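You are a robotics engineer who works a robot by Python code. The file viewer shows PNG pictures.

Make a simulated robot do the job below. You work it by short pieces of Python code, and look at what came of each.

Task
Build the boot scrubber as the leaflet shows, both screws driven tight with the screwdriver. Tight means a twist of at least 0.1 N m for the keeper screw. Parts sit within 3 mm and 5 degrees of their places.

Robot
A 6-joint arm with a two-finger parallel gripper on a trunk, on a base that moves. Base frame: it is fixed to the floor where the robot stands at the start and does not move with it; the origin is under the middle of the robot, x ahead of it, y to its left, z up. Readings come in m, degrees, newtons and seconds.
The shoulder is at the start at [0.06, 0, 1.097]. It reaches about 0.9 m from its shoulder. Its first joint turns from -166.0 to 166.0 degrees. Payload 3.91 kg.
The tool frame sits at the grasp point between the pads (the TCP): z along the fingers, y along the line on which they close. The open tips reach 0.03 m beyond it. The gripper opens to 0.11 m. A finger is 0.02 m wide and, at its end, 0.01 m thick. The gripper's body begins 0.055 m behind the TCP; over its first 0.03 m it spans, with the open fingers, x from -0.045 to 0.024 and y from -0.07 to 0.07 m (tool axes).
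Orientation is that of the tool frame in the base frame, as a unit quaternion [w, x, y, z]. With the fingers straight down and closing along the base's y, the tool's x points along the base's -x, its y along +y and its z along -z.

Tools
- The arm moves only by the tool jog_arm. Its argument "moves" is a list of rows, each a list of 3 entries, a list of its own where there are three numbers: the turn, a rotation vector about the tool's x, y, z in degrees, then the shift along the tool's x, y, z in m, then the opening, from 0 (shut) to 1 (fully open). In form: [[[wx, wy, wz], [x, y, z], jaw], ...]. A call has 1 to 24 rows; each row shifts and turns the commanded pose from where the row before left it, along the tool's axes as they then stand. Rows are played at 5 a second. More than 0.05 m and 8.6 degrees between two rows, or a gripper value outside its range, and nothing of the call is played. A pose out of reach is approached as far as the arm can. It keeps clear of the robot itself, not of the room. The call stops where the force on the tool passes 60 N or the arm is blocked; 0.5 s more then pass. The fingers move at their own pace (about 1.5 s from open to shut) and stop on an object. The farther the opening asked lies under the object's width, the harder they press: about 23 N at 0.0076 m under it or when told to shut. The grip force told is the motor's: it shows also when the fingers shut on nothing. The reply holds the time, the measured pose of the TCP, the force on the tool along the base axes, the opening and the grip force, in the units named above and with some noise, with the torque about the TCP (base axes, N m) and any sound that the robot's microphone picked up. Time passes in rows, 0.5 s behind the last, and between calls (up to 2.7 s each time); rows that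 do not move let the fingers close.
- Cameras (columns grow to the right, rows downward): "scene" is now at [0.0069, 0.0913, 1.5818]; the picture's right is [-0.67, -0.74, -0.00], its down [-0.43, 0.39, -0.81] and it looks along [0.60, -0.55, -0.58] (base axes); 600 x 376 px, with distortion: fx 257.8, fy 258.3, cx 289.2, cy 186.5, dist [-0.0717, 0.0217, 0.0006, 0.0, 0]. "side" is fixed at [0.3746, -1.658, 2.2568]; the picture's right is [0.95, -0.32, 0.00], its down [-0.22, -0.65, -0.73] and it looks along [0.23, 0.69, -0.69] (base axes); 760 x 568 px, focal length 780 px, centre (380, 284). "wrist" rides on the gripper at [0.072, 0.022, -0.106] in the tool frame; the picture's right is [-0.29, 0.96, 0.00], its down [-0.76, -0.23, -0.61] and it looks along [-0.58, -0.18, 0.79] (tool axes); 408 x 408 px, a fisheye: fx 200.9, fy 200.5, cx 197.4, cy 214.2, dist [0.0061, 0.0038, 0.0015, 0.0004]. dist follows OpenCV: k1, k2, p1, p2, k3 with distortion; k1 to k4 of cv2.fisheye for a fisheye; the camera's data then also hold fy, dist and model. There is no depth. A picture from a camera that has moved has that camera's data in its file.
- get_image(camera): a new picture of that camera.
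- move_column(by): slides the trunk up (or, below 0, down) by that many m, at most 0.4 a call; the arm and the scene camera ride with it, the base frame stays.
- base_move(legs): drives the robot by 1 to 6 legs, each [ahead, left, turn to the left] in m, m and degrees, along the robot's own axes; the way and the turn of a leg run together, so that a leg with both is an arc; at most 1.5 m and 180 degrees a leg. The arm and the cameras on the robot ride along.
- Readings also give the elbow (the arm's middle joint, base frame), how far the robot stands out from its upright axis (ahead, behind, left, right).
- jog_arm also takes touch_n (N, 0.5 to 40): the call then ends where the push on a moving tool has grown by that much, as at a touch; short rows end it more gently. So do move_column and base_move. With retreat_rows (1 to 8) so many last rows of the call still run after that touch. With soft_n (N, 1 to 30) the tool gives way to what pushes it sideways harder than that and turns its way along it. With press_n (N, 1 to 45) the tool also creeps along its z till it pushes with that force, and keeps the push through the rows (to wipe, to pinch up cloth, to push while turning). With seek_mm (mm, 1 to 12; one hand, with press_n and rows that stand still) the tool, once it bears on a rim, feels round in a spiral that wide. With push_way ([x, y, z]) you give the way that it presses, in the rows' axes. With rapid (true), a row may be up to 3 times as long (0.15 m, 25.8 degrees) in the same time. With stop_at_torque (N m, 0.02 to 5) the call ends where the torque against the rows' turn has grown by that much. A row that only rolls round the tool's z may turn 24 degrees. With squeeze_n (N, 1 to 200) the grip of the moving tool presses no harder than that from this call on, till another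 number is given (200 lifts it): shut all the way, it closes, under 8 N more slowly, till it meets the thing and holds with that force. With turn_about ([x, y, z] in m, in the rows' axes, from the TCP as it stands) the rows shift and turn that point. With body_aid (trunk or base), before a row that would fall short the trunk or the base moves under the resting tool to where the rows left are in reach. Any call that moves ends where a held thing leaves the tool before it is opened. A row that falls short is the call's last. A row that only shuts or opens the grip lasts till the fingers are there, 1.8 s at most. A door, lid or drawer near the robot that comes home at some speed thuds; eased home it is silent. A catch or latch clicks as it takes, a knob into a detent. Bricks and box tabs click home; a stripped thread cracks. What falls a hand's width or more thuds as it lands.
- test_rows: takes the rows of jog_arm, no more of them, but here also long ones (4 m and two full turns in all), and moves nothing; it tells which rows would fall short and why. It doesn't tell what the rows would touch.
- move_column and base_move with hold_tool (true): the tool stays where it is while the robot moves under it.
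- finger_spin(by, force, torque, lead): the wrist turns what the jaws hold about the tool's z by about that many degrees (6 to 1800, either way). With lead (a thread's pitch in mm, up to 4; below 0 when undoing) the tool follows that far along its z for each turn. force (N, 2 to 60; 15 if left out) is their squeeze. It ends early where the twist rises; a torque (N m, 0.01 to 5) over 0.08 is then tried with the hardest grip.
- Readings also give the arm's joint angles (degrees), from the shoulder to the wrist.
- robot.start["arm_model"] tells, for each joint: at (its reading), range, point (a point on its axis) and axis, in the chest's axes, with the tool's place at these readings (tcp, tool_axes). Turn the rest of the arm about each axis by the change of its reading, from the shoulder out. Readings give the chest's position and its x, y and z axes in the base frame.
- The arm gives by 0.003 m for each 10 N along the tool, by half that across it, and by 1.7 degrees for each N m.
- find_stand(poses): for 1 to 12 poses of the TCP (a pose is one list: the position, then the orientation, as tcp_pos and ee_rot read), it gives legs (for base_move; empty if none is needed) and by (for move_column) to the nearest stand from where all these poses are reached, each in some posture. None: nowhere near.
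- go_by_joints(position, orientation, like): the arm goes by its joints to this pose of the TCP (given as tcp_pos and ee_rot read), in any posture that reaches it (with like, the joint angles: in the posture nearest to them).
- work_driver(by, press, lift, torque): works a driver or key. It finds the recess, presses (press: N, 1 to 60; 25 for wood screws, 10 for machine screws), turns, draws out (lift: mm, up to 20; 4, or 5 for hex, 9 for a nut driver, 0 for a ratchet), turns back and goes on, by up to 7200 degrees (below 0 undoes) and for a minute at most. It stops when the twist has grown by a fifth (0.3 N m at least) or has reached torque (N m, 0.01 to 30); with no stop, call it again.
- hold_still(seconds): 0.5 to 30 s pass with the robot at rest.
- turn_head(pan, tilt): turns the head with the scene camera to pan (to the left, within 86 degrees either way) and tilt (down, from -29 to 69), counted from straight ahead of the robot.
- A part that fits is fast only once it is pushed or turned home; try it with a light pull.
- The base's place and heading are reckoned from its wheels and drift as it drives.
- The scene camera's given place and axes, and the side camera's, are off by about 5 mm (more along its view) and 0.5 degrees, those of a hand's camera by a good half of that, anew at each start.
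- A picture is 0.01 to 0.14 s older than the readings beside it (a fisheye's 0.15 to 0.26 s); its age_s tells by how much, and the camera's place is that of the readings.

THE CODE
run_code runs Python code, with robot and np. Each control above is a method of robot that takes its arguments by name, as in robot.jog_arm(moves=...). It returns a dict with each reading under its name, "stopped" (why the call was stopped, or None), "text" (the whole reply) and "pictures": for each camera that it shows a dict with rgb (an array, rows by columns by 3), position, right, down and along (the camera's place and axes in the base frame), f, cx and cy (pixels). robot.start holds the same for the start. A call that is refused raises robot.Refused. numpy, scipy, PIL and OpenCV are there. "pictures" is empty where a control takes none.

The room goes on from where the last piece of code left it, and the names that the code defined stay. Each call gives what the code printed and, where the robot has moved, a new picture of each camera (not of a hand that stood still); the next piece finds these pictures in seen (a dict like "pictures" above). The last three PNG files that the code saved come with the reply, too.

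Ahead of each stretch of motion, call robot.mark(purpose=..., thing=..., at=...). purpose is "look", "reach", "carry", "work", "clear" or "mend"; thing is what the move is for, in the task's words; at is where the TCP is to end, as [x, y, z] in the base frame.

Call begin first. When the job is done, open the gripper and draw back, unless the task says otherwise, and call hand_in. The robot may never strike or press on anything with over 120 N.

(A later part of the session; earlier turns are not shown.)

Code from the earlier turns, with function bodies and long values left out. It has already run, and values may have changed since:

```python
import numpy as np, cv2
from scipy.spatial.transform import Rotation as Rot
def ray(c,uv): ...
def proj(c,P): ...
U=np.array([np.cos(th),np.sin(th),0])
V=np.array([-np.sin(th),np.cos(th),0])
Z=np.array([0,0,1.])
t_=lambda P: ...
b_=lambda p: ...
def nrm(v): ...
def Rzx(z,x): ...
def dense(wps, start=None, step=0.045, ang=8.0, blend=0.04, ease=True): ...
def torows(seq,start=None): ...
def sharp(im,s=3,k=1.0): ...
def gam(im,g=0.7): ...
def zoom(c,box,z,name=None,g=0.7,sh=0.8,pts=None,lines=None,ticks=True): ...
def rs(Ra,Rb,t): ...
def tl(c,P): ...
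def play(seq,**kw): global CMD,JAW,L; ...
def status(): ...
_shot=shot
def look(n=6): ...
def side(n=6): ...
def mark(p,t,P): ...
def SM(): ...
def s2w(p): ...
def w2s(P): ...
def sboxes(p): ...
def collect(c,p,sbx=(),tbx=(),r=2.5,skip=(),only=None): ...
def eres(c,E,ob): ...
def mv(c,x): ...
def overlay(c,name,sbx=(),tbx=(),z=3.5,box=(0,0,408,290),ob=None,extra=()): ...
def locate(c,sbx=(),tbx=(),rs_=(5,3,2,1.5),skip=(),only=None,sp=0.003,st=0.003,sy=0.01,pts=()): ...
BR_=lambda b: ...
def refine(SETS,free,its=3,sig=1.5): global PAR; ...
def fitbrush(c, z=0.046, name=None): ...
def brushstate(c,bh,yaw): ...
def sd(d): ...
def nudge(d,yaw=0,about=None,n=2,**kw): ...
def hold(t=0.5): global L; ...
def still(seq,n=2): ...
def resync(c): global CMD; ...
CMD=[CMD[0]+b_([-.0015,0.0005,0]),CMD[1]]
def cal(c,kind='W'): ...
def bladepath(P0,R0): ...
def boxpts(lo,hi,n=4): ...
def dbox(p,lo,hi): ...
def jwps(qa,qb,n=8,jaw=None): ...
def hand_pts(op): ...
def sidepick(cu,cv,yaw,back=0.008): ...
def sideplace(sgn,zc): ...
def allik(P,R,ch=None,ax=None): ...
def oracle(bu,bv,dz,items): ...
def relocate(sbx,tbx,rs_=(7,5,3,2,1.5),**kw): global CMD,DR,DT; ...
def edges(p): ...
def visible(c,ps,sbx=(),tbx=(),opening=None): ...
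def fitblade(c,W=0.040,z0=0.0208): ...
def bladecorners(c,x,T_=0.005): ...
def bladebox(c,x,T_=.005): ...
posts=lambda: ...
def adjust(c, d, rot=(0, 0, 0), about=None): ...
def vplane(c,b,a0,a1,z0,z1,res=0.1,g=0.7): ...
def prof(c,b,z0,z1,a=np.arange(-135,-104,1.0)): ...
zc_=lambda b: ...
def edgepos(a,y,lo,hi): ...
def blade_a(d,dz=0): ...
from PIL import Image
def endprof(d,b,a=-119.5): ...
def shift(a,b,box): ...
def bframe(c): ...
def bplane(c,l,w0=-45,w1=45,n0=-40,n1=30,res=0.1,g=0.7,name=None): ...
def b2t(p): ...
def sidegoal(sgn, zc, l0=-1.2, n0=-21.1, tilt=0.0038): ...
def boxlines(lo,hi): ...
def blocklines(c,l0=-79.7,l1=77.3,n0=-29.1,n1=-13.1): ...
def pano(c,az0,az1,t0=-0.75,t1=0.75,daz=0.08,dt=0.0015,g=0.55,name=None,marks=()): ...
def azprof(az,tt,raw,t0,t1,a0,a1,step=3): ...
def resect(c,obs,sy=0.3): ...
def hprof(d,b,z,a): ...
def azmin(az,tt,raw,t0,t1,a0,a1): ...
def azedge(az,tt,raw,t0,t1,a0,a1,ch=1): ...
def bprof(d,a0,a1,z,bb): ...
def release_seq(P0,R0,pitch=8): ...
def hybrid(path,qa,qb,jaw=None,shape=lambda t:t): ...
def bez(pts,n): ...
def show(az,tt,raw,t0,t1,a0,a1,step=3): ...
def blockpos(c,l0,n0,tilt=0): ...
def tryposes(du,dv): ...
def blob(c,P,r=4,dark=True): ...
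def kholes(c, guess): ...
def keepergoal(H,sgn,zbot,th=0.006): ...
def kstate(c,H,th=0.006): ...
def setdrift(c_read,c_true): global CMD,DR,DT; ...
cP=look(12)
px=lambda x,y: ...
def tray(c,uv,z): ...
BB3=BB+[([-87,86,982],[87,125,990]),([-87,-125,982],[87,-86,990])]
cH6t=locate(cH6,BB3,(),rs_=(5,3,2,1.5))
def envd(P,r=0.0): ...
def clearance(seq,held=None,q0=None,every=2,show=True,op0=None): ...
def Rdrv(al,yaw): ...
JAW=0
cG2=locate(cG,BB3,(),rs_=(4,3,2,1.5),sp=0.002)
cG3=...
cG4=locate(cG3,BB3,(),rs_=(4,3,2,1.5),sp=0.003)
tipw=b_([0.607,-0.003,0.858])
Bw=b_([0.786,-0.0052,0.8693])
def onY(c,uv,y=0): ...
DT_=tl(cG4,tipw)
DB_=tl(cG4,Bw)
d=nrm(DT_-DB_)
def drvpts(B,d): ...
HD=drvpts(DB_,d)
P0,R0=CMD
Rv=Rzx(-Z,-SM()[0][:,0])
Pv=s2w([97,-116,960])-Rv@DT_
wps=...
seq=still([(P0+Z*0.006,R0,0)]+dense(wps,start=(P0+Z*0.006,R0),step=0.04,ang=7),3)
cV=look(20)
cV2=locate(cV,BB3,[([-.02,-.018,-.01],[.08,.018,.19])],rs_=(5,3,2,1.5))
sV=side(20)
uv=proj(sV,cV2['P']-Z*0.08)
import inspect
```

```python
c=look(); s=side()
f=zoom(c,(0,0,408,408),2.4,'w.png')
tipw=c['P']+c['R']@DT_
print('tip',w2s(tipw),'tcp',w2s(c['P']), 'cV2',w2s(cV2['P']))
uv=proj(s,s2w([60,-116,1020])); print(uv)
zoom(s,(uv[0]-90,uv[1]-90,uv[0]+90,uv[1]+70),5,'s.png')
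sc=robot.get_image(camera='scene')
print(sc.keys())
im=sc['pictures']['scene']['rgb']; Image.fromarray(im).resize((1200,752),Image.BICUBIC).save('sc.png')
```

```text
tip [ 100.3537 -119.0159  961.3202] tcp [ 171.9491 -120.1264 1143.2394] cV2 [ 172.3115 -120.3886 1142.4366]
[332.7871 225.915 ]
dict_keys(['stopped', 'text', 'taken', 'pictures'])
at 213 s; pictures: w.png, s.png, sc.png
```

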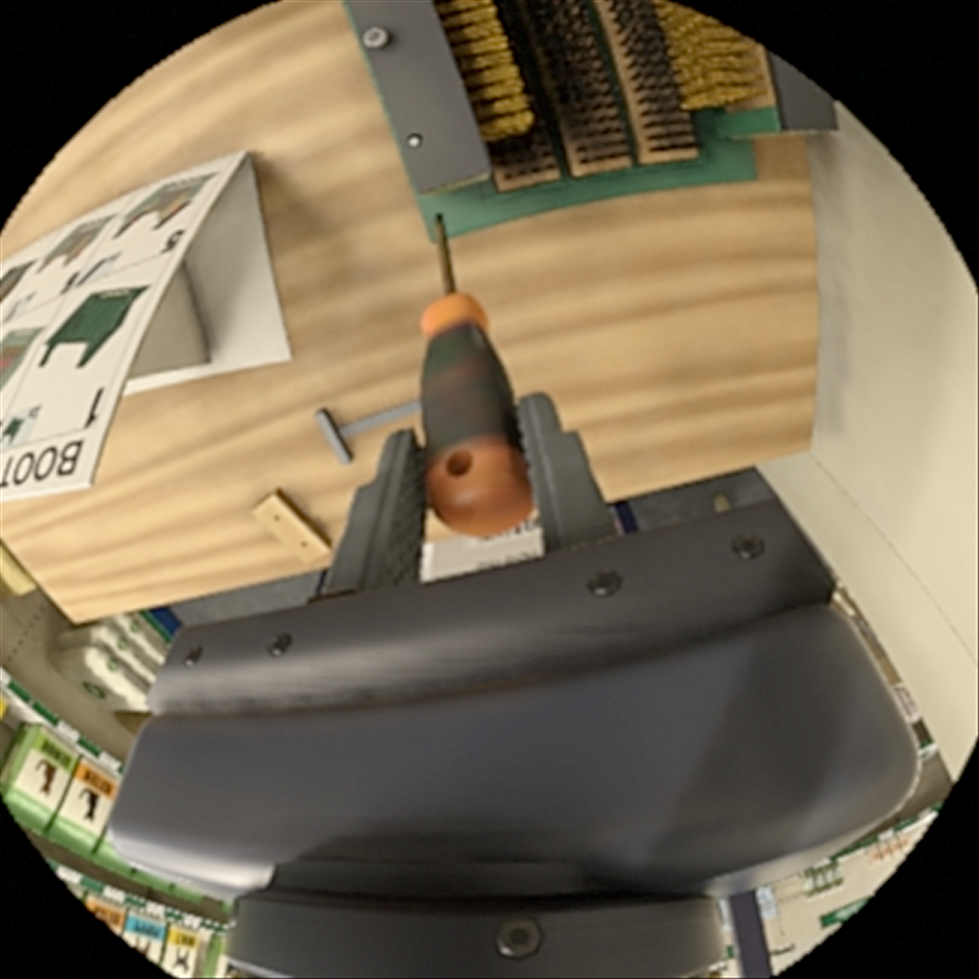

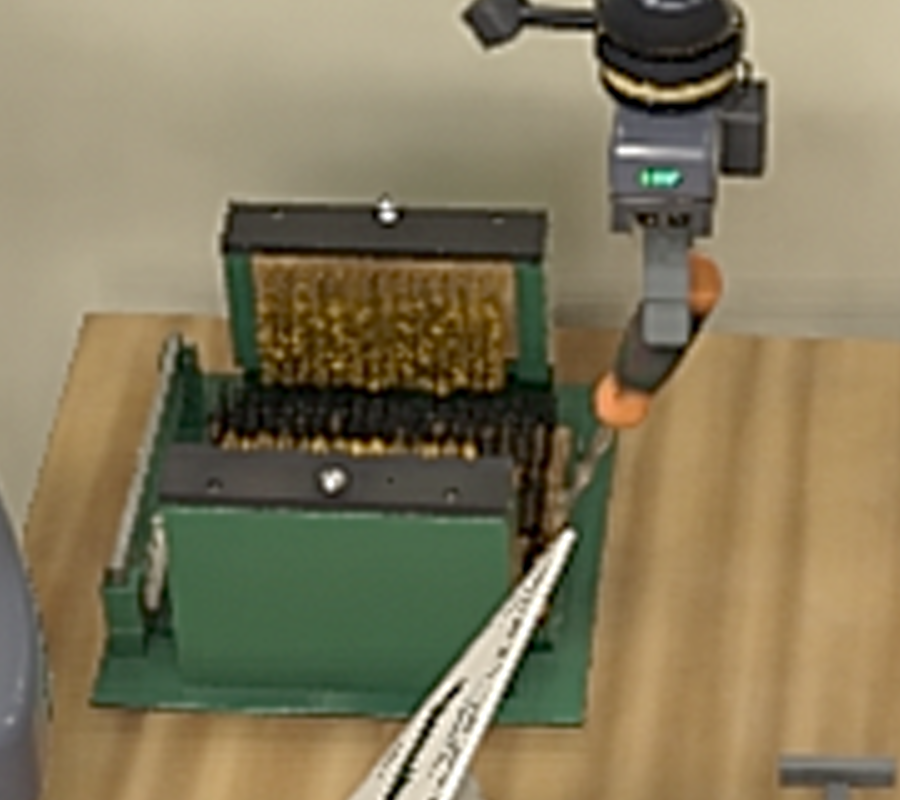

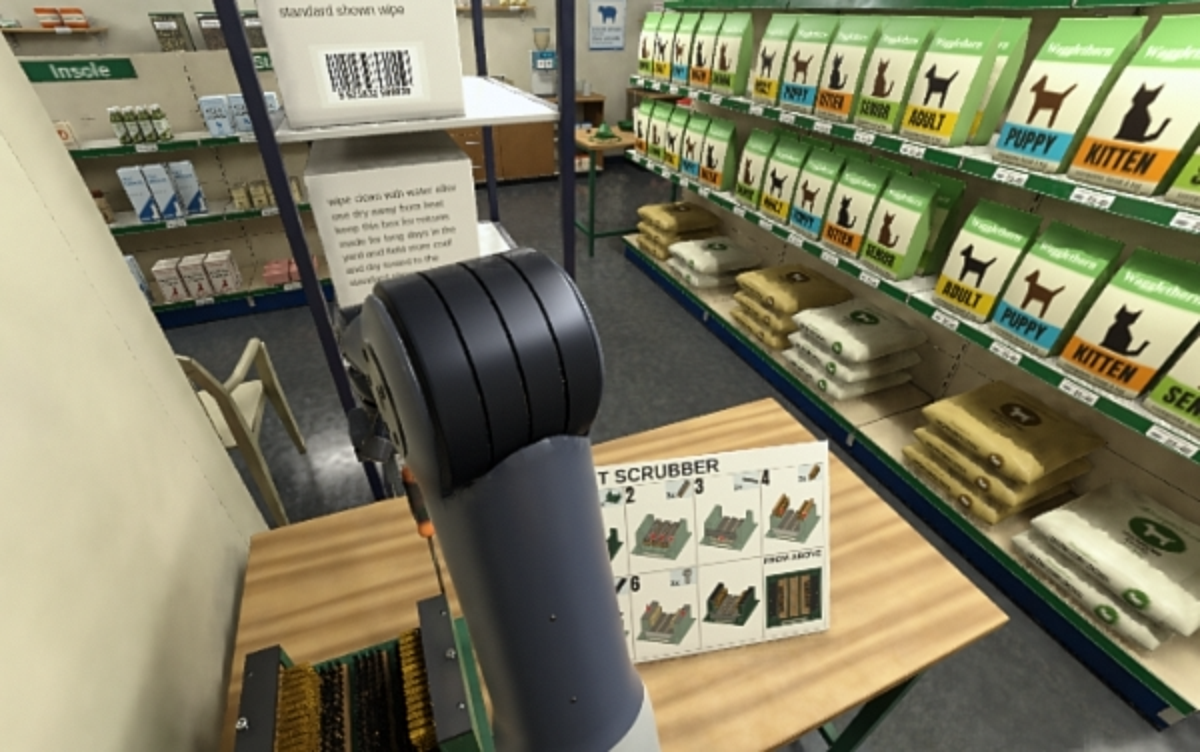

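```python
resync(cV2)
Rs,_=SM()
Rv_=Rzx(-Rs[:,2],-Rs[:,0])
print(np.degrees(Rot.from_matrix(Rv_@cV2['R'].T).as_rotvec()).round(2))
Ld=179.0
def tcp_for(th,atip=89.0,b=-115.0,ztip=961):
    pin=np.array([atip+Ld*np.sin(np.radians(th)),b,ztip+Ld*np.cos(np.radians(th))])
    return s2w(pin)-Rv_@DB_
wps=[(tcp_for(23.5,94,-116.0),Rv_,0)]+[(tcp_for(th),Rv_,0) for th in (23,19,15,11,7,2.5)]
seq=dense(wps,step=0.008)
for p,r,j in seq: print(w2s(p).round(1))
clearance(seq,None,op0=0.033,every=4)
print(robot.test_rows(moves=torows(seq))['text'])
```

```text
[-0.27 -0.51  0.07]
[ 168.6 -118.1 1142.7]
[ 161.3 -115.1 1143.3]
[ 153.6 -114.6 1145.3]
[ 146.1 -114.6 1148. ]
[ 138.6 -114.6 1150.4]
[ 130.9 -114.6 1152.5]
[ 123.1 -114.6 1154.3]
[ 115.2 -114.6 1155.6]
[ 107.3 -114.6 1156.7]
[  99.4 -114.6 1157.4]
[  95.8 -114.6 1157.7]
0 [0.861 0.081 1.143] [10. 25. 84.  0. 71. 12.] e0 {}
4 [0.831 0.085 1.15 ] [ 8. 21. 89.  0. 70. 13.] e0 {}
8 [0.8   0.085 1.157] [ 7. 16. 94.  0. 70. 14.] e0 {}
10 [0.788 0.085 1.158] [ 7. 14. 96.  0. 70. 15.] e0 {}
worst {'scr': 134, 'tab': 259, 'wall': 290, 'leaf': 136, 'chest': 201, 'rest': 242}
every row is in reach
at 213 s; pictures: scene, wrist, side
```

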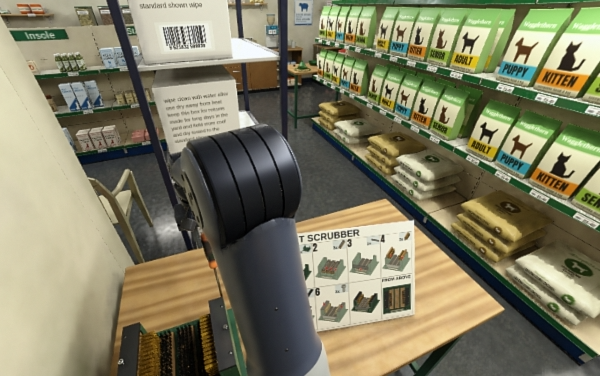

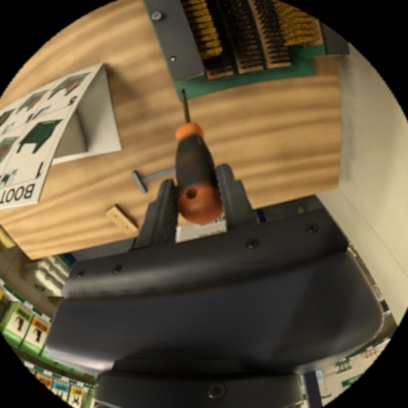

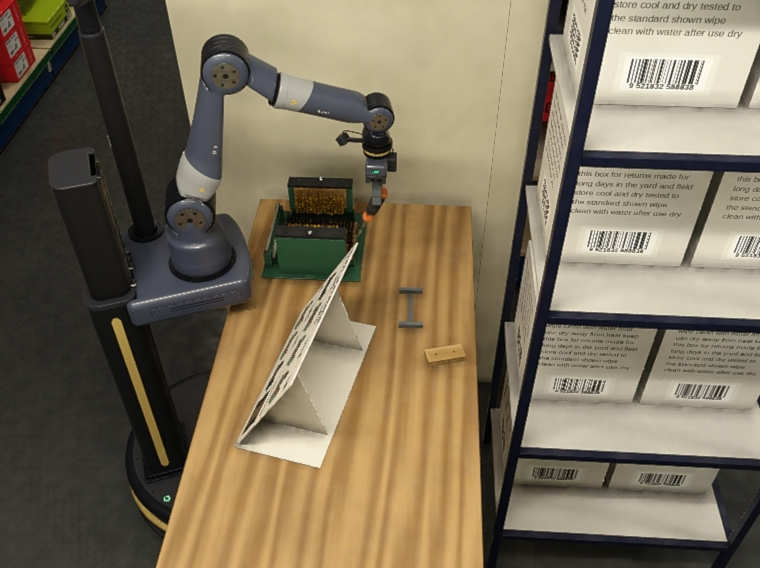

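```python
mark('work','screwdriver: swing it in line with the fingers against the side wall',seq[-1][0])
seqS=seq
play(seqS[:5],touch_n=7)
c=look(); s=side()
zoom(c,(100,0,300,240),4,'w.png')
uv=proj(s,s2w([60,-116,1020]))
zoom(s,(uv[0]-90,uv[1]-90,uv[0]+90,uv[1]+70),5,'s.png')
```

```text
t 215.3 tcp(T) [0.8281 0.0868 1.1529] err mm [-2.6  1.6  2.5] deg [-0.12 -0.61 -0.16] F(T) [ 0.2 -0.  -0.6] Tq [-0.   -0.04 -0.03] open 0.0327 23.0 q [8.1, 19.7, 0.0, 89.9, -0.2, 69.9, 13.9] chest z 1.1465
at 215 s; pictures: scene, wrist, side, w.png, s.png
```

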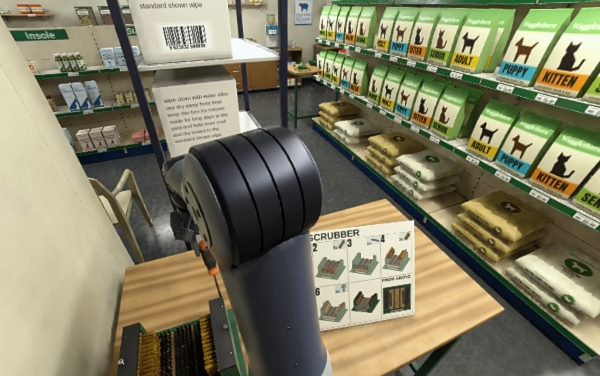

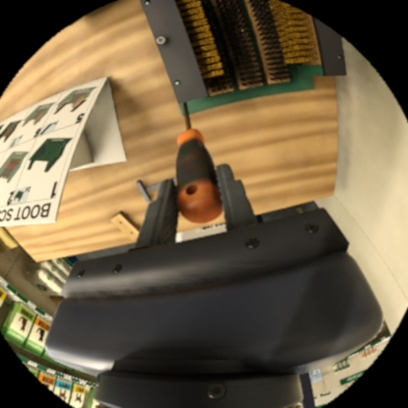

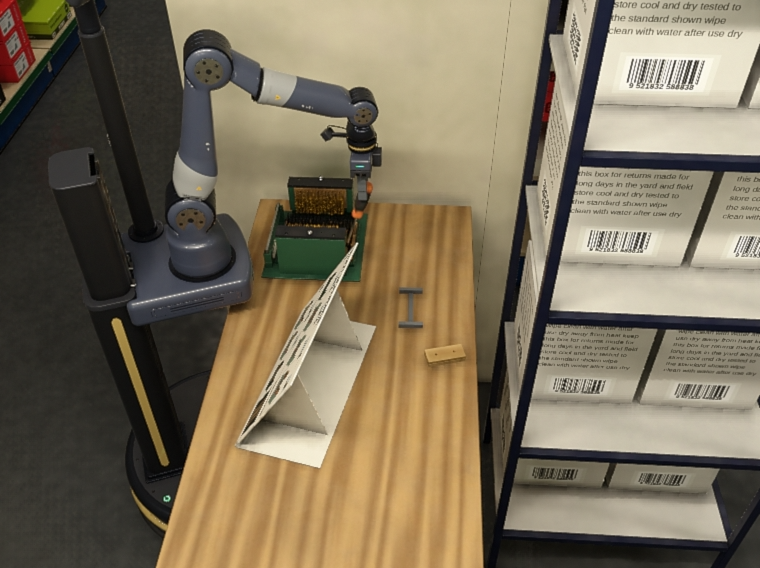

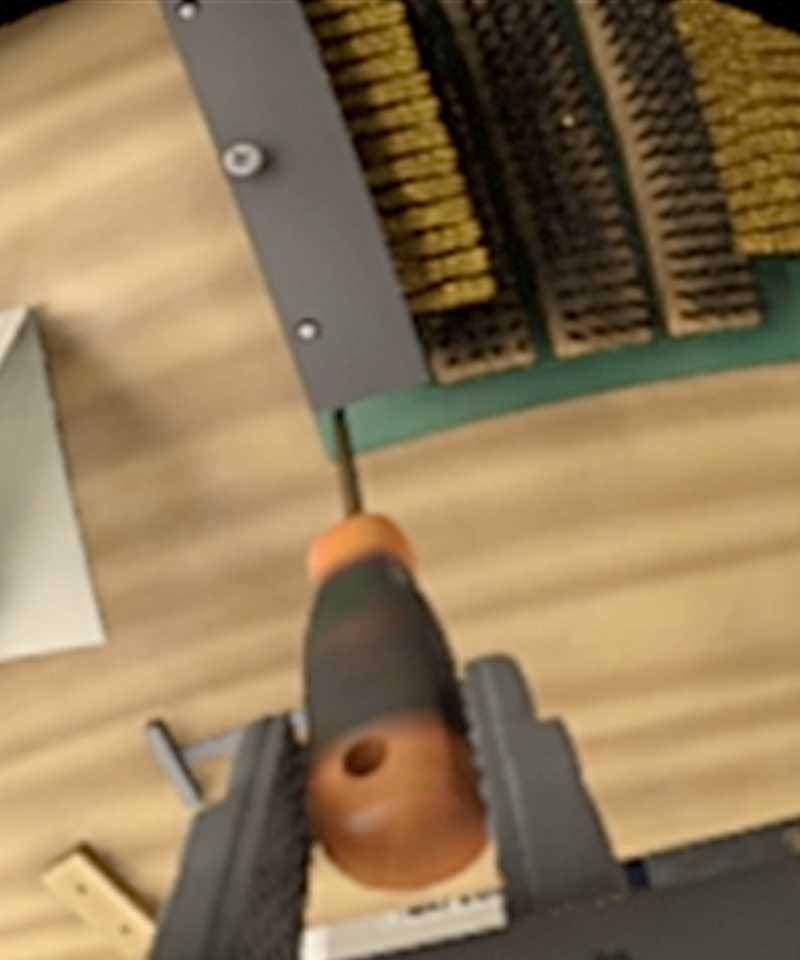

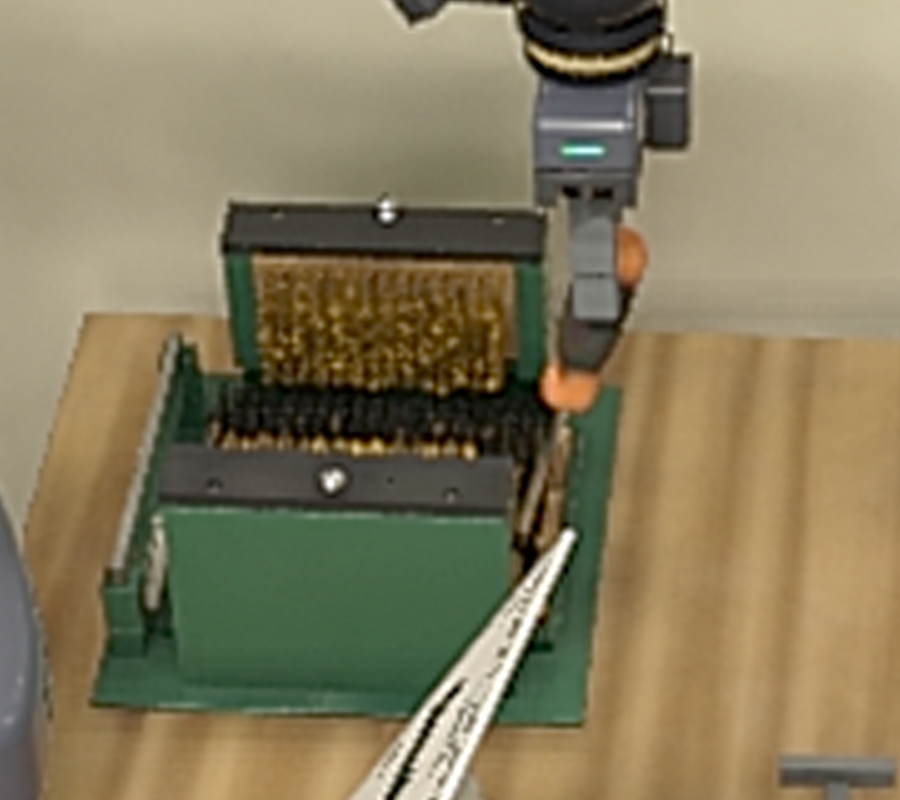

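```python
play(seqS[5:],touch_n=7)
c=look(); s=side()
zoom(c,(100,0,300,240),4,'w.png')
uv=proj(s,s2w([60,-116,1020]))
zoom(s,(uv[0]-90,uv[1]-90,uv[0]+90,uv[1]+70),5,'s.png')
```

```text
t 217.6 tcp(T) [0.7847 0.0852 1.1593] err mm [-3.4 -0.2  1.6] deg [-0.16 -0.38 -0.16] F(T) [ 0.6  0.4 -0.2] Tq [-0.04 -0.06  0.05] open 0.0323 23.1 q [6.5, 13.2, 0.0, 96.9, -0.3, 69.6, 15.5] chest z 1.1465
at 218 s; pictures: scene, wrist, side, w.png, s.png
```

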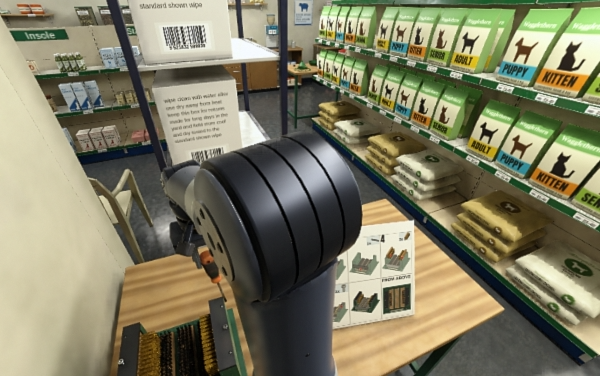

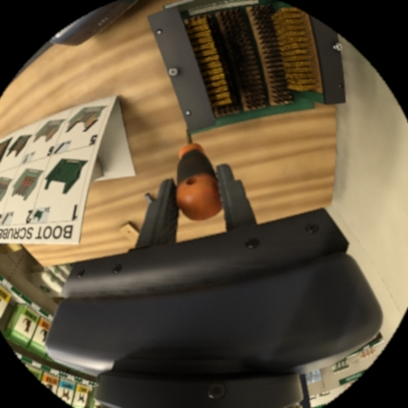

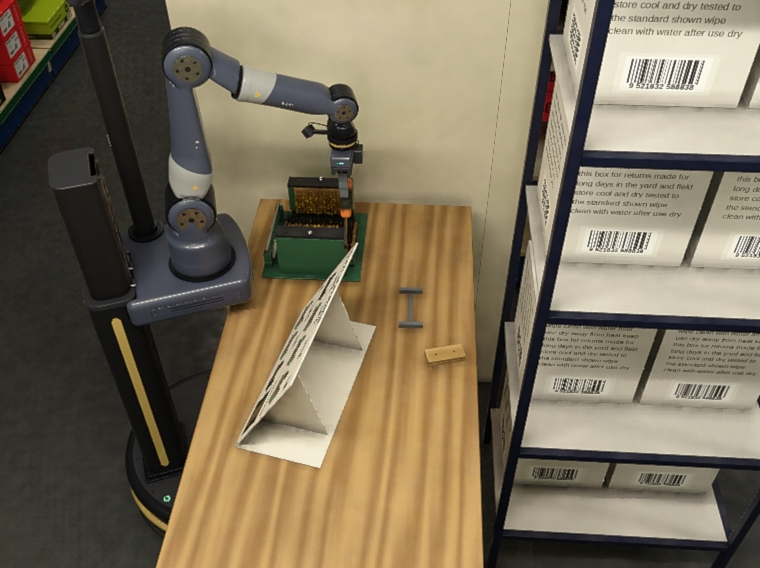

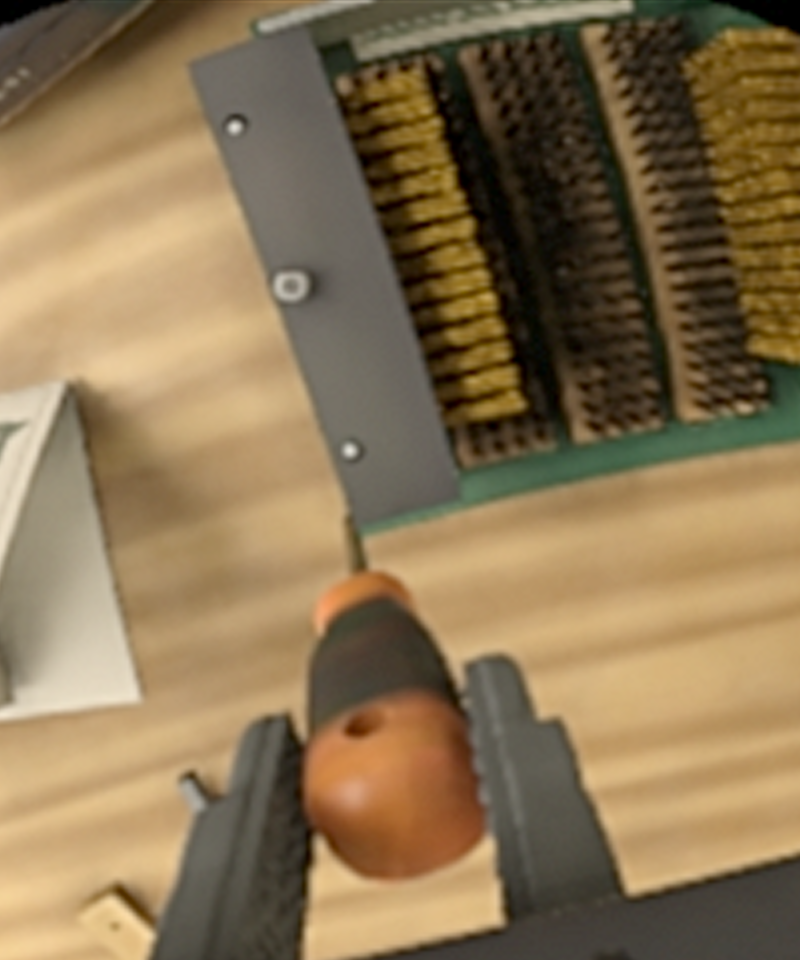

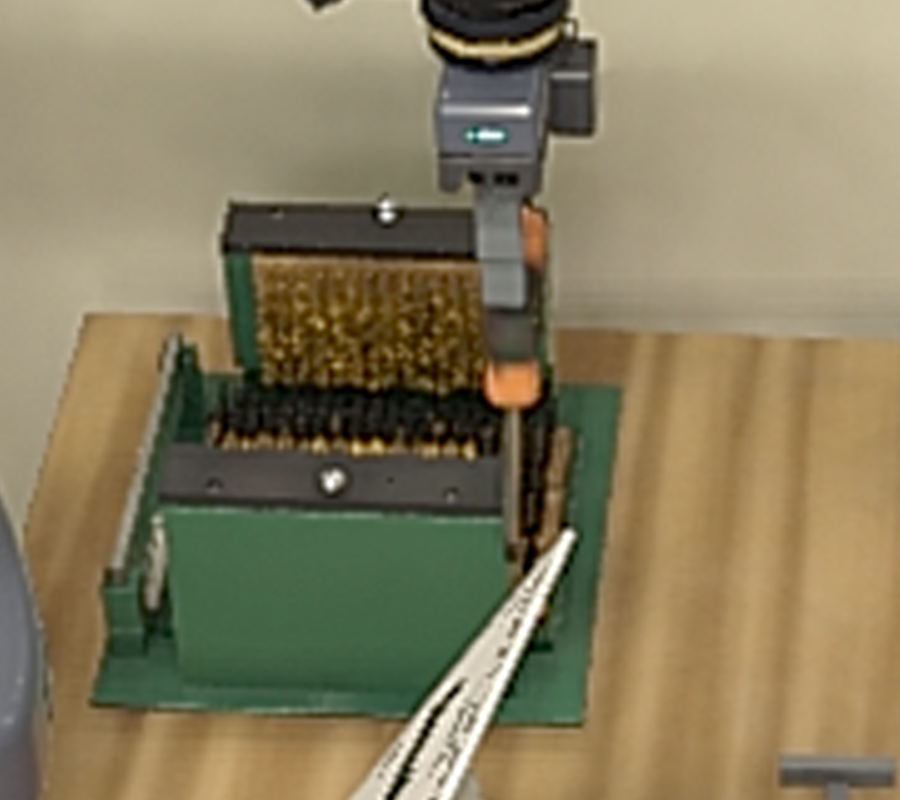

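```python
c=look(10); s=side(10)
try:
    print(BB3)
except Exception as e: print(e)
TB=[((-0.02,-0.02,-0.01),(0.02,0.02,0.11)),((-0.005,-0.015,0.1),(0.02,0.01,0.2))]
import itertools
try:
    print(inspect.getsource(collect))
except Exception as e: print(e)
zoom(c,(165,100,225,180),12,'w.png',lines=[[c['P']+c['R']@np.array([0,0,z]) for z in (0.098,0.197)]])
uv=proj(s,s2w([90,-116,1050]))
zoom(s,(uv[0]-40,uv[1]-55,uv[0]+40,uv[1]+45),10,'s.png',lines=[[c['P']+c['R']@np.array([0,0,z]) for z in (-0.05,0.197)]])
```

```text
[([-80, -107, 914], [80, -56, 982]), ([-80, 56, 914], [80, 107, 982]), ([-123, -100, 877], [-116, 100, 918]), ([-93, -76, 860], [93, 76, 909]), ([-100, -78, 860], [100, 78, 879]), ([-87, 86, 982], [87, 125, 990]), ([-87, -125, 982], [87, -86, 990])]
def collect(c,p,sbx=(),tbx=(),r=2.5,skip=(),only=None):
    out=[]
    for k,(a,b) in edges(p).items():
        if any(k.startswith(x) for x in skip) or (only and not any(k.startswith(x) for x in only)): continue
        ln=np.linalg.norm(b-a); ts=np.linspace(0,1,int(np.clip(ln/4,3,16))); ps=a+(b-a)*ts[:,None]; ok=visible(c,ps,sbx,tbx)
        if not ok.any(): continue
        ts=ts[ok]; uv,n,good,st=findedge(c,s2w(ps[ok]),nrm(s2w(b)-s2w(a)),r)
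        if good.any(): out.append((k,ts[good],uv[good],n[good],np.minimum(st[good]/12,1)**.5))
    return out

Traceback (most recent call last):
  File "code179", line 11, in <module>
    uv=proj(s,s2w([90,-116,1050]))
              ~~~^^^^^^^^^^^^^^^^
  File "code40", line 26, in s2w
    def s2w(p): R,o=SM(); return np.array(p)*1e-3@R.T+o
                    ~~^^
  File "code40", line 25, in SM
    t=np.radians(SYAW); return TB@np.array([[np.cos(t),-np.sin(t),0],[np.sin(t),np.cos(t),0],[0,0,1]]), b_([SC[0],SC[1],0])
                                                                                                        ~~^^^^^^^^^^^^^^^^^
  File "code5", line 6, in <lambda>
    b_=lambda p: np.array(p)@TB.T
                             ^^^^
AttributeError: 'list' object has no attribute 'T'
at 218 s; pictures: w.png
```

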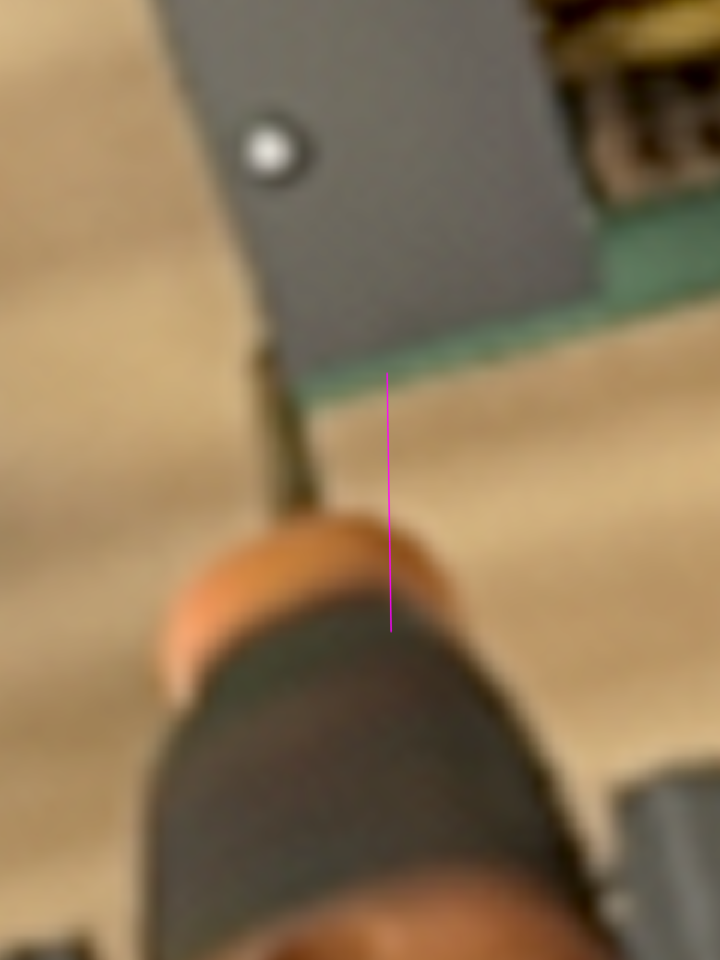

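```python
TBX=TB
TB=np.stack([U,V,Z],1)
print(TB, w2s(cV2['P']))
uv=proj(s,s2w([90,-116,1050]))
zoom(s,(uv[0]-40,uv[1]-55,uv[0]+40,uv[1]+45),10,'s.png',lines=[[c['P']+c['R']@np.array([0,0,z]) for z in (-0.05,0.197)]])
sc=_shot('scene',8)
print(sc.keys())
zoom(sc,(170,220,260,340),8,'sc.png')
```

```text
[[ 0.9285  0.3714  0.    ]
 [-0.3714  0.9285  0.    ]
 [ 0.      0.      1.    ]] [ 172.3115 -120.3886 1142.4366]
dict_keys(['position', 'right', 'down', 'along', 'f', 'cx', 'cy', 'fy', 'dist', 'model', 'age_s', 'rgb'])
at 218 s; pictures: s.png, sc.png
```

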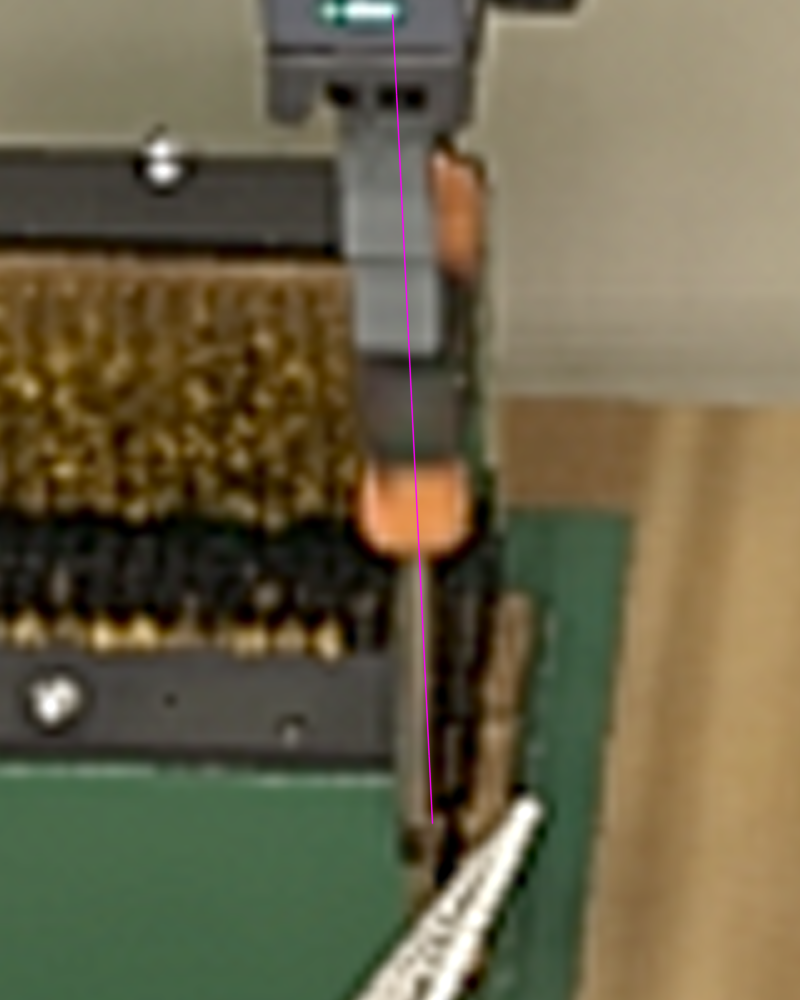

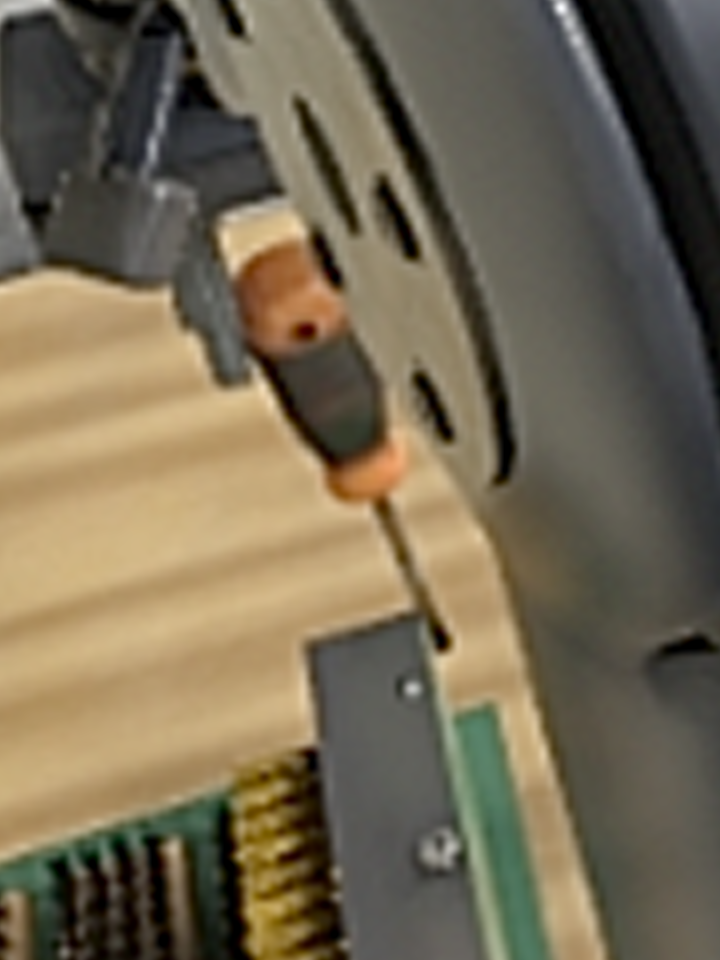

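```python
TBX=[((-0.02,-0.025,-0.01),(0.02,0.02,0.11)),((-0.005,-0.022,0.1),(0.02,0.005,0.2))]
cW=locate(c,BB3,TBX,rs_=(5,3,2,1.5))
print('tcp',w2s(cW['P']).round(1),'z axis',(Rs.T@cW['R'][:,2]*57.3).round(2),'x',(Rs.T@cW['R'][:,0]*57.3).round(2))
tipuv=(165+264/12,100+345/12)
for z in (190,194,197,200): 
    p=tray(cW,tipuv,z*1e-3); print(p.round(1),w2s(cW['P']+cW['R']@p*1e-3).round(1), (proj(s,cW['P']+cW['R']@p*1e-3)-np.round([uv[0]-40,uv[1]-55]))*10)
print('keeper corners in side',[((proj(s,s2w(p))-np.round([uv[0]-40,uv[1]-55]))*10).round() for p in ([87,-124.3,990],[87,-85,990],[0,-116.4,999],[59.7,-116.4,990])])
print('collar',tray(cW,(165+305/12,100+620/12),0.09))
zoom(cW,(160,110,250,230),8,'w.png',lines=[[cW['P']+cW['R']@np.array([0.016*np.cos(t),0.016*np.sin(t),z]) for t in np.linspace(0,6.3,30)] for z in (0.018,)])
```

```text
tool shift mm [ 1.39 -2.21  3.93] rot [ 0.01 -0.06  0.25] n 25 med px 0.06
tcp [  94.6 -117.  1161.6] z axis [  0.23  -0.12 -57.3 ] x [-57.3   -0.08  -0.23]
[  9.5 -12.9 190. ] [  85.8 -130.4  971.6] [393.2619 828.4603]
[  8.7 -13.4 194. ] [  86.7 -130.8  967.6] [397.0642 841.7931]
[  8.1 -13.7 197. ] [  87.3 -131.2  964.6] [399.9099 851.7713]
[  7.5 -14.1 200. ] [  87.9 -131.5  961.6] [402.7504 861.7312]
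keeper corners in side [array([398., 757.]), array([413., 656.]), array([ 53., 696.]), array([292., 733.])]
collar [ 5.9634 -5.9308 90.    ]
at 218 s; pictures: w.png
```

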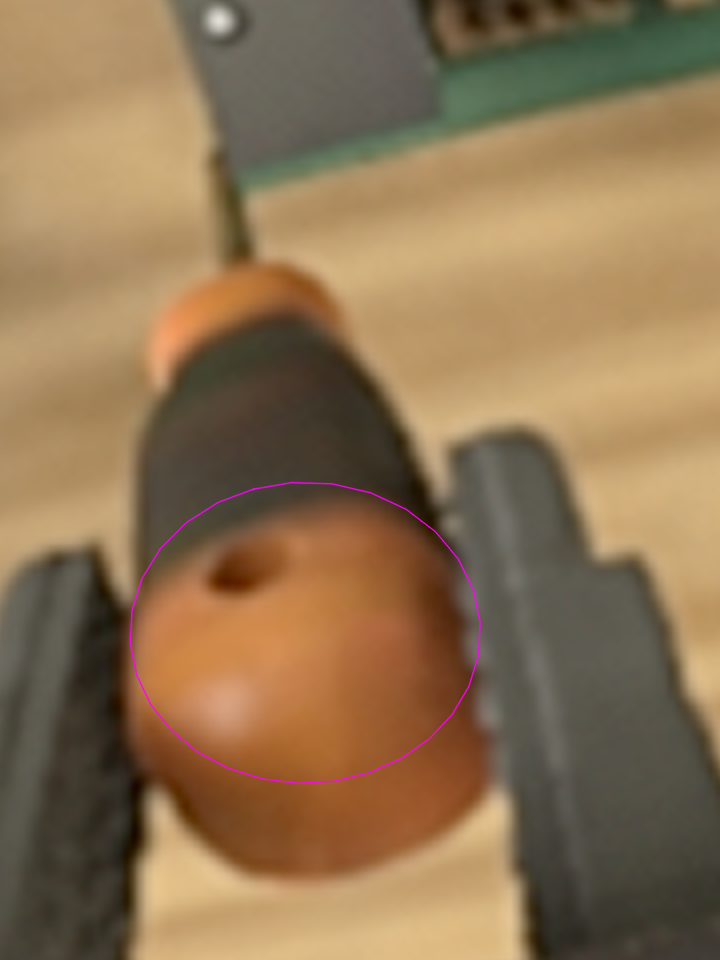

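```python
names=[k for k,v in globals().items() if isinstance(v,dict) and 'rgb' in v and 'P' in v]
out=[]
for k in names:
    v=globals()[k]
    d=np.linalg.norm(v['position']-b_([0.76,-0.005,0.869]))
    try:
        uvv=proj(v,b_([0.76,-0.005,0.869]))
    except Exception as e: continue
    if d<0.42 and 20<uvv[0]<390 and 20<uvv[1]<215: out.append((round(d,3),k,uvv.round(),t_(v['P']).round(3)))
for o in sorted(out,key=lambda x:x[0]): print(o)
```

```text
(np.float64(0.163), 'cG4', array([194., 165.]), array([ 0.801, -0.005,  0.878]))
(np.float64(0.165), 'cG3', array([196., 164.]), array([ 0.804, -0.007,  0.88 ]))
(np.float64(0.193), 'cG2', array([198., 168.]), array([ 0.818, -0.005,  0.905]))
(np.float64(0.195), 'cG', array([200., 168.]), array([ 0.818, -0.007,  0.907]))
(np.float64(0.275), 'w24', array([ 40., 195.]), array([ 0.953, -0.03 ,  0.93 ]))
(np.float64(0.285), 'w2', array([355.,  32.]), array([ 0.55 , -0.122,  0.968]))
(np.float64(0.295), 'c4', array([276.,  87.]), array([0.675, 0.144, 0.992]))
(np.float64(0.298), 'cR3', array([276.,  90.]), array([0.669, 0.143, 0.992]))
(np.float64(0.303), 'cc2', array([290.,  86.]), array([0.673, 0.144, 1.012]))
(np.float64(0.305), 'cR2', array([290.,  88.]), array([0.669, 0.143, 1.012]))
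(np.float64(0.308), 'cR', array([297.,  86.]), array([0.671, 0.143, 1.023]))
(np.float64(0.31), 'cP', array([145., 194.]), array([0.705, 0.096, 1.016]))
(np.float64(0.317), 'cH6', array([156., 197.]), array([0.691, 0.084, 1.023]))
(np.float64(0.317), 'cH6t', array([155., 196.]), array([0.692, 0.084, 1.024]))
(np.float64(0.32), 'cP2', array([145., 189.]), array([0.707, 0.098, 1.028]))
(np.float64(0.332), 'cD0', array([149., 185.]), array([0.705, 0.095, 1.042]))
(np.float64(0.332), 'cD0t', array([149., 185.]), array([0.706, 0.096, 1.042]))
(np.float64(0.334), 'cH', array([156., 192.]), array([0.69 , 0.087, 1.041]))
(np.float64(0.334), 'cH2', array([156., 190.]), array([0.692, 0.086, 1.043]))
(np.float64(0.338), 'cX', array([157., 188.]), array([0.692, 0.084, 1.048]))
(np.float64(0.356), 'cT', array([ 75., 143.]), array([0.82 , 0.185, 1.047]))
(np.float64(0.356), 'cT2', array([ 76., 141.]), array([0.823, 0.183, 1.048]))
(np.float64(0.356), 'cx', array([ 76., 141.]), array([0.823, 0.183, 1.048]))
(np.float64(0.383), 'w5', array([133., 194.]), array([0.685, 0.176, 1.042]))
(np.float64(0.392), 'w26', array([182., 194.]), array([0.781, 0.13 , 1.091]))
(np.float64(0.398), 'cV2', array([136.,  87.]), array([0.864, 0.079, 1.142]))
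(np.float64(0.399), 'cV', array([136.,  87.]), array([0.864, 0.079, 1.143]))
(np.float64(0.415), 'c', array([150., 123.]), array([0.785, 0.085, 1.158]))
(np.float64(0.418), 'cW', array([151., 121.]), array([0.787, 0.083, 1.162]))
at 218 s; pictures: none, as the robot has not moved
```

```python
def rect(cc,z=0.869,k=7):
    us=np.arange(0.690,0.820,0.001/k); vs=np.arange(0.022,-0.032,-0.001/k)
    UU,VV=np.meshgrid(us,vs); P=b_(np.stack([UU.ravel(),VV.ravel(),np.full(UU.size,z)],1))
    q=proj(cc,P).astype(np.float32)
    im=gam(sharp(cc['rgb'],1,0.6),0.7)
    o=cv2.remap(im,q[:,0].reshape(UU.shape),q[:,1].reshape(UU.shape),cv2.INTER_CUBIC)
    for u in np.arange(0.69,0.82,0.01):
        x=int((u-0.69)*1000*k); cv2.line(o,(x,0),(x,10),(255,0,255),1); cv2.putText(o,'%d'%round(u*1000),(x,24),0,0.4,(255,0,255))
    return o
Image.fromarray(np.concatenate([rect(cG2),rect(cP),rect(cH6t)],0)).save('h.png')
```

```text
at 218 s; pictures: h.png
```

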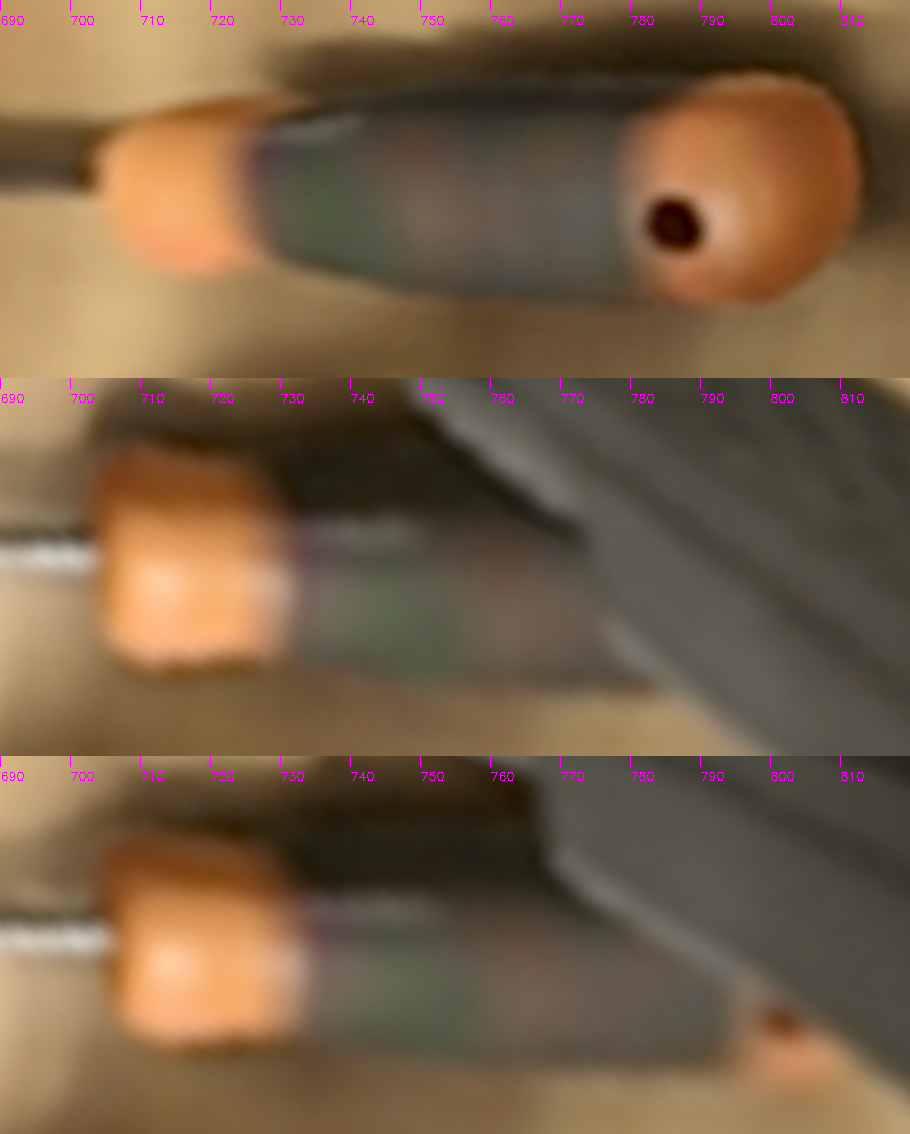

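```python
print('pad seen to',onY(c,(400/2.4,580/2.4),-0.0163))
P0=CMD[0].copy(); R0=CMD[1].copy()
wps=[(P0+sd([3,-3,4]),R0,0),(P0+sd([3.5,-3,24]),R0,0),(P0+sd([1,-1,37]),R0,0),(P0+sd([-14,4,42]),R0,0),(P0+sd([-63,15,39]),R0,0)]
seq=still(dense(wps,step=0.016),3)
for p,r,j in seq: print(w2s(p).round(1), (w2s(p)-w2s(P0)+[87.5,-131,962]).round(1))
clearance(seq,None,op0=0.033,every=4)
print(robot.test_rows(moves=torows(seq))['text'])
```

```text
pad seen to [  4.5789 -16.3    -34.2658]
[  98.9 -117.6 1164.3] [  90.6 -134.   968.7]
[  99.1 -117.5 1179.2] [  90.8 -133.9  983.6]
[  95.8 -115.4 1193.4] [  87.4 -131.8  997.7]
[  82.9 -111.1 1198.7] [  74.5 -127.5 1003.1]
[  68.4 -107.6 1198.8] [  60.1 -124.  1003.2]
[  53.9 -104.3 1198. ] [  45.6 -120.7 1002.3]
[  39.4 -101.1 1197.1] [  31.  -117.5 1001.4]
[  32.8  -99.6 1196.7] [  24.5 -116.  1001. ]
[  32.8  -99.6 1196.7] [  24.5 -116.  1001. ]
[  32.8  -99.6 1196.7] [  24.5 -116.  1001. ]
[  32.8  -99.6 1196.7] [  24.5 -116.  1001. ]
0 [0.791 0.082 1.164] [ 7. 14. 95.  0. 71. 14.] e0 {}
4 [0.761 0.093 1.199] [ 4.  8. 96.  0. 77. 17.] e0 {}
8 [0.725 0.101 1.197] [  1.   3. 101.   0.  76.  21.] e0 {}
10 [0.725 0.101 1.197] [  1.   3. 101.   0.  76.  21.] e0 {}
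worst {'scr': 142, 'tab': 281, 'wall': 275, 'leaf': 151, 'chest': 174, 'rest': 284}
every row is in reach
at 218 s; pictures: scene, wrist, side
```

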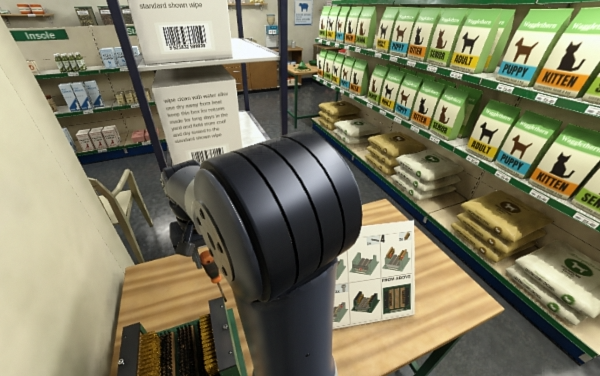

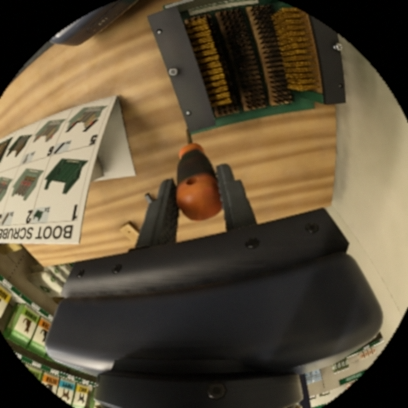

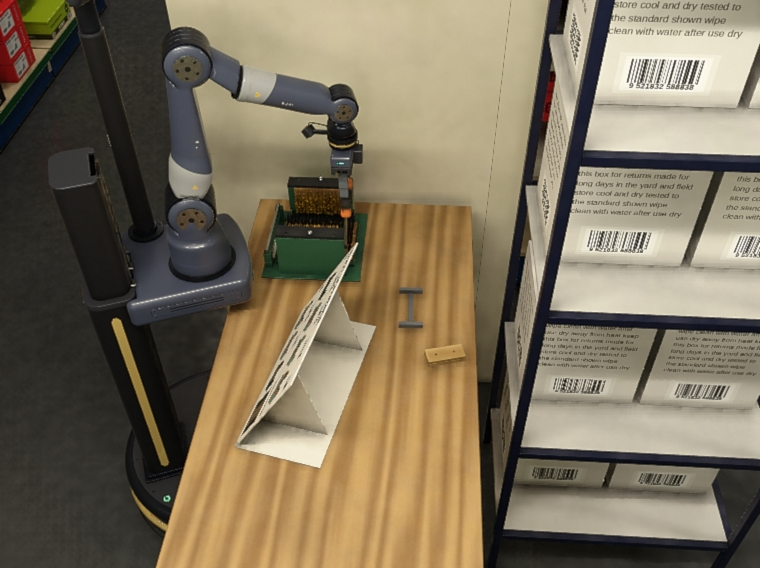

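```python
mark('carry','screwdriver: tip over the right keeper',seq[-1][0])
play(seq)
c=look(10); s=side(10)
TBX=[((-0.02,-0.025,-0.01),(0.02,0.02,0.11)),((-0.005,-0.022,0.1),(0.02,0.005,0.2))]
cW=locate(c,BB3,TBX,rs_=(5,3,2,1.5))
print('tcp',w2s(cW['P']).round(1),'z axis',(Rs.T@cW['R'][:,2]*57.3).round(2),'x',(Rs.T@cW['R'][:,0]*57.3).round(2))
kk=lambda sg:[s2w([a_,sg*b,990.5]) for a_,b in ((-87,86),(87,86),(87,124.3),(-87,124.3),(-87,86))]
zoom(cW,(150,70,250,190),8,'w.png',lines=[kk(-1)],pts=[s2w([0,-116.4,999]),s2w([59.7,-116.4,990]),s2w([-59.7,-116.4,990])])
uv=proj(s,s2w([20,-116,1070]))
zoom(s,(uv[0]-40,uv[1]-55,uv[0]+40,uv[1]+45),10,'s.png')
```

```text
t 220.4 tcp(T) [0.7227 0.1008 1.1997] err mm [-2.4  0.1  3. ] deg [-0.07 -0.25 -0.16] F(T) [-0.3 -0.2 -0.1] Tq [ 0.01  0.03 -0.01] open 0.0323 23.4 q [0.6, 2.3, 0.0, 101.2, -0.2, 76.2, 21.3] chest z 1.1465
   mean F(T) [-0.1   0.04 -1.05]
tool shift mm [ 0.67 -0.32  0.81] rot [0.05 0.13 0.03] n 65 med px 0.07
tcp [  31.8  -98.6 1198.6] z axis [  0.11  -0.1  -57.3 ] x [-57.3    0.18  -0.11]
at 220 s; pictures: scene, wrist, side, w.png, s.png
```

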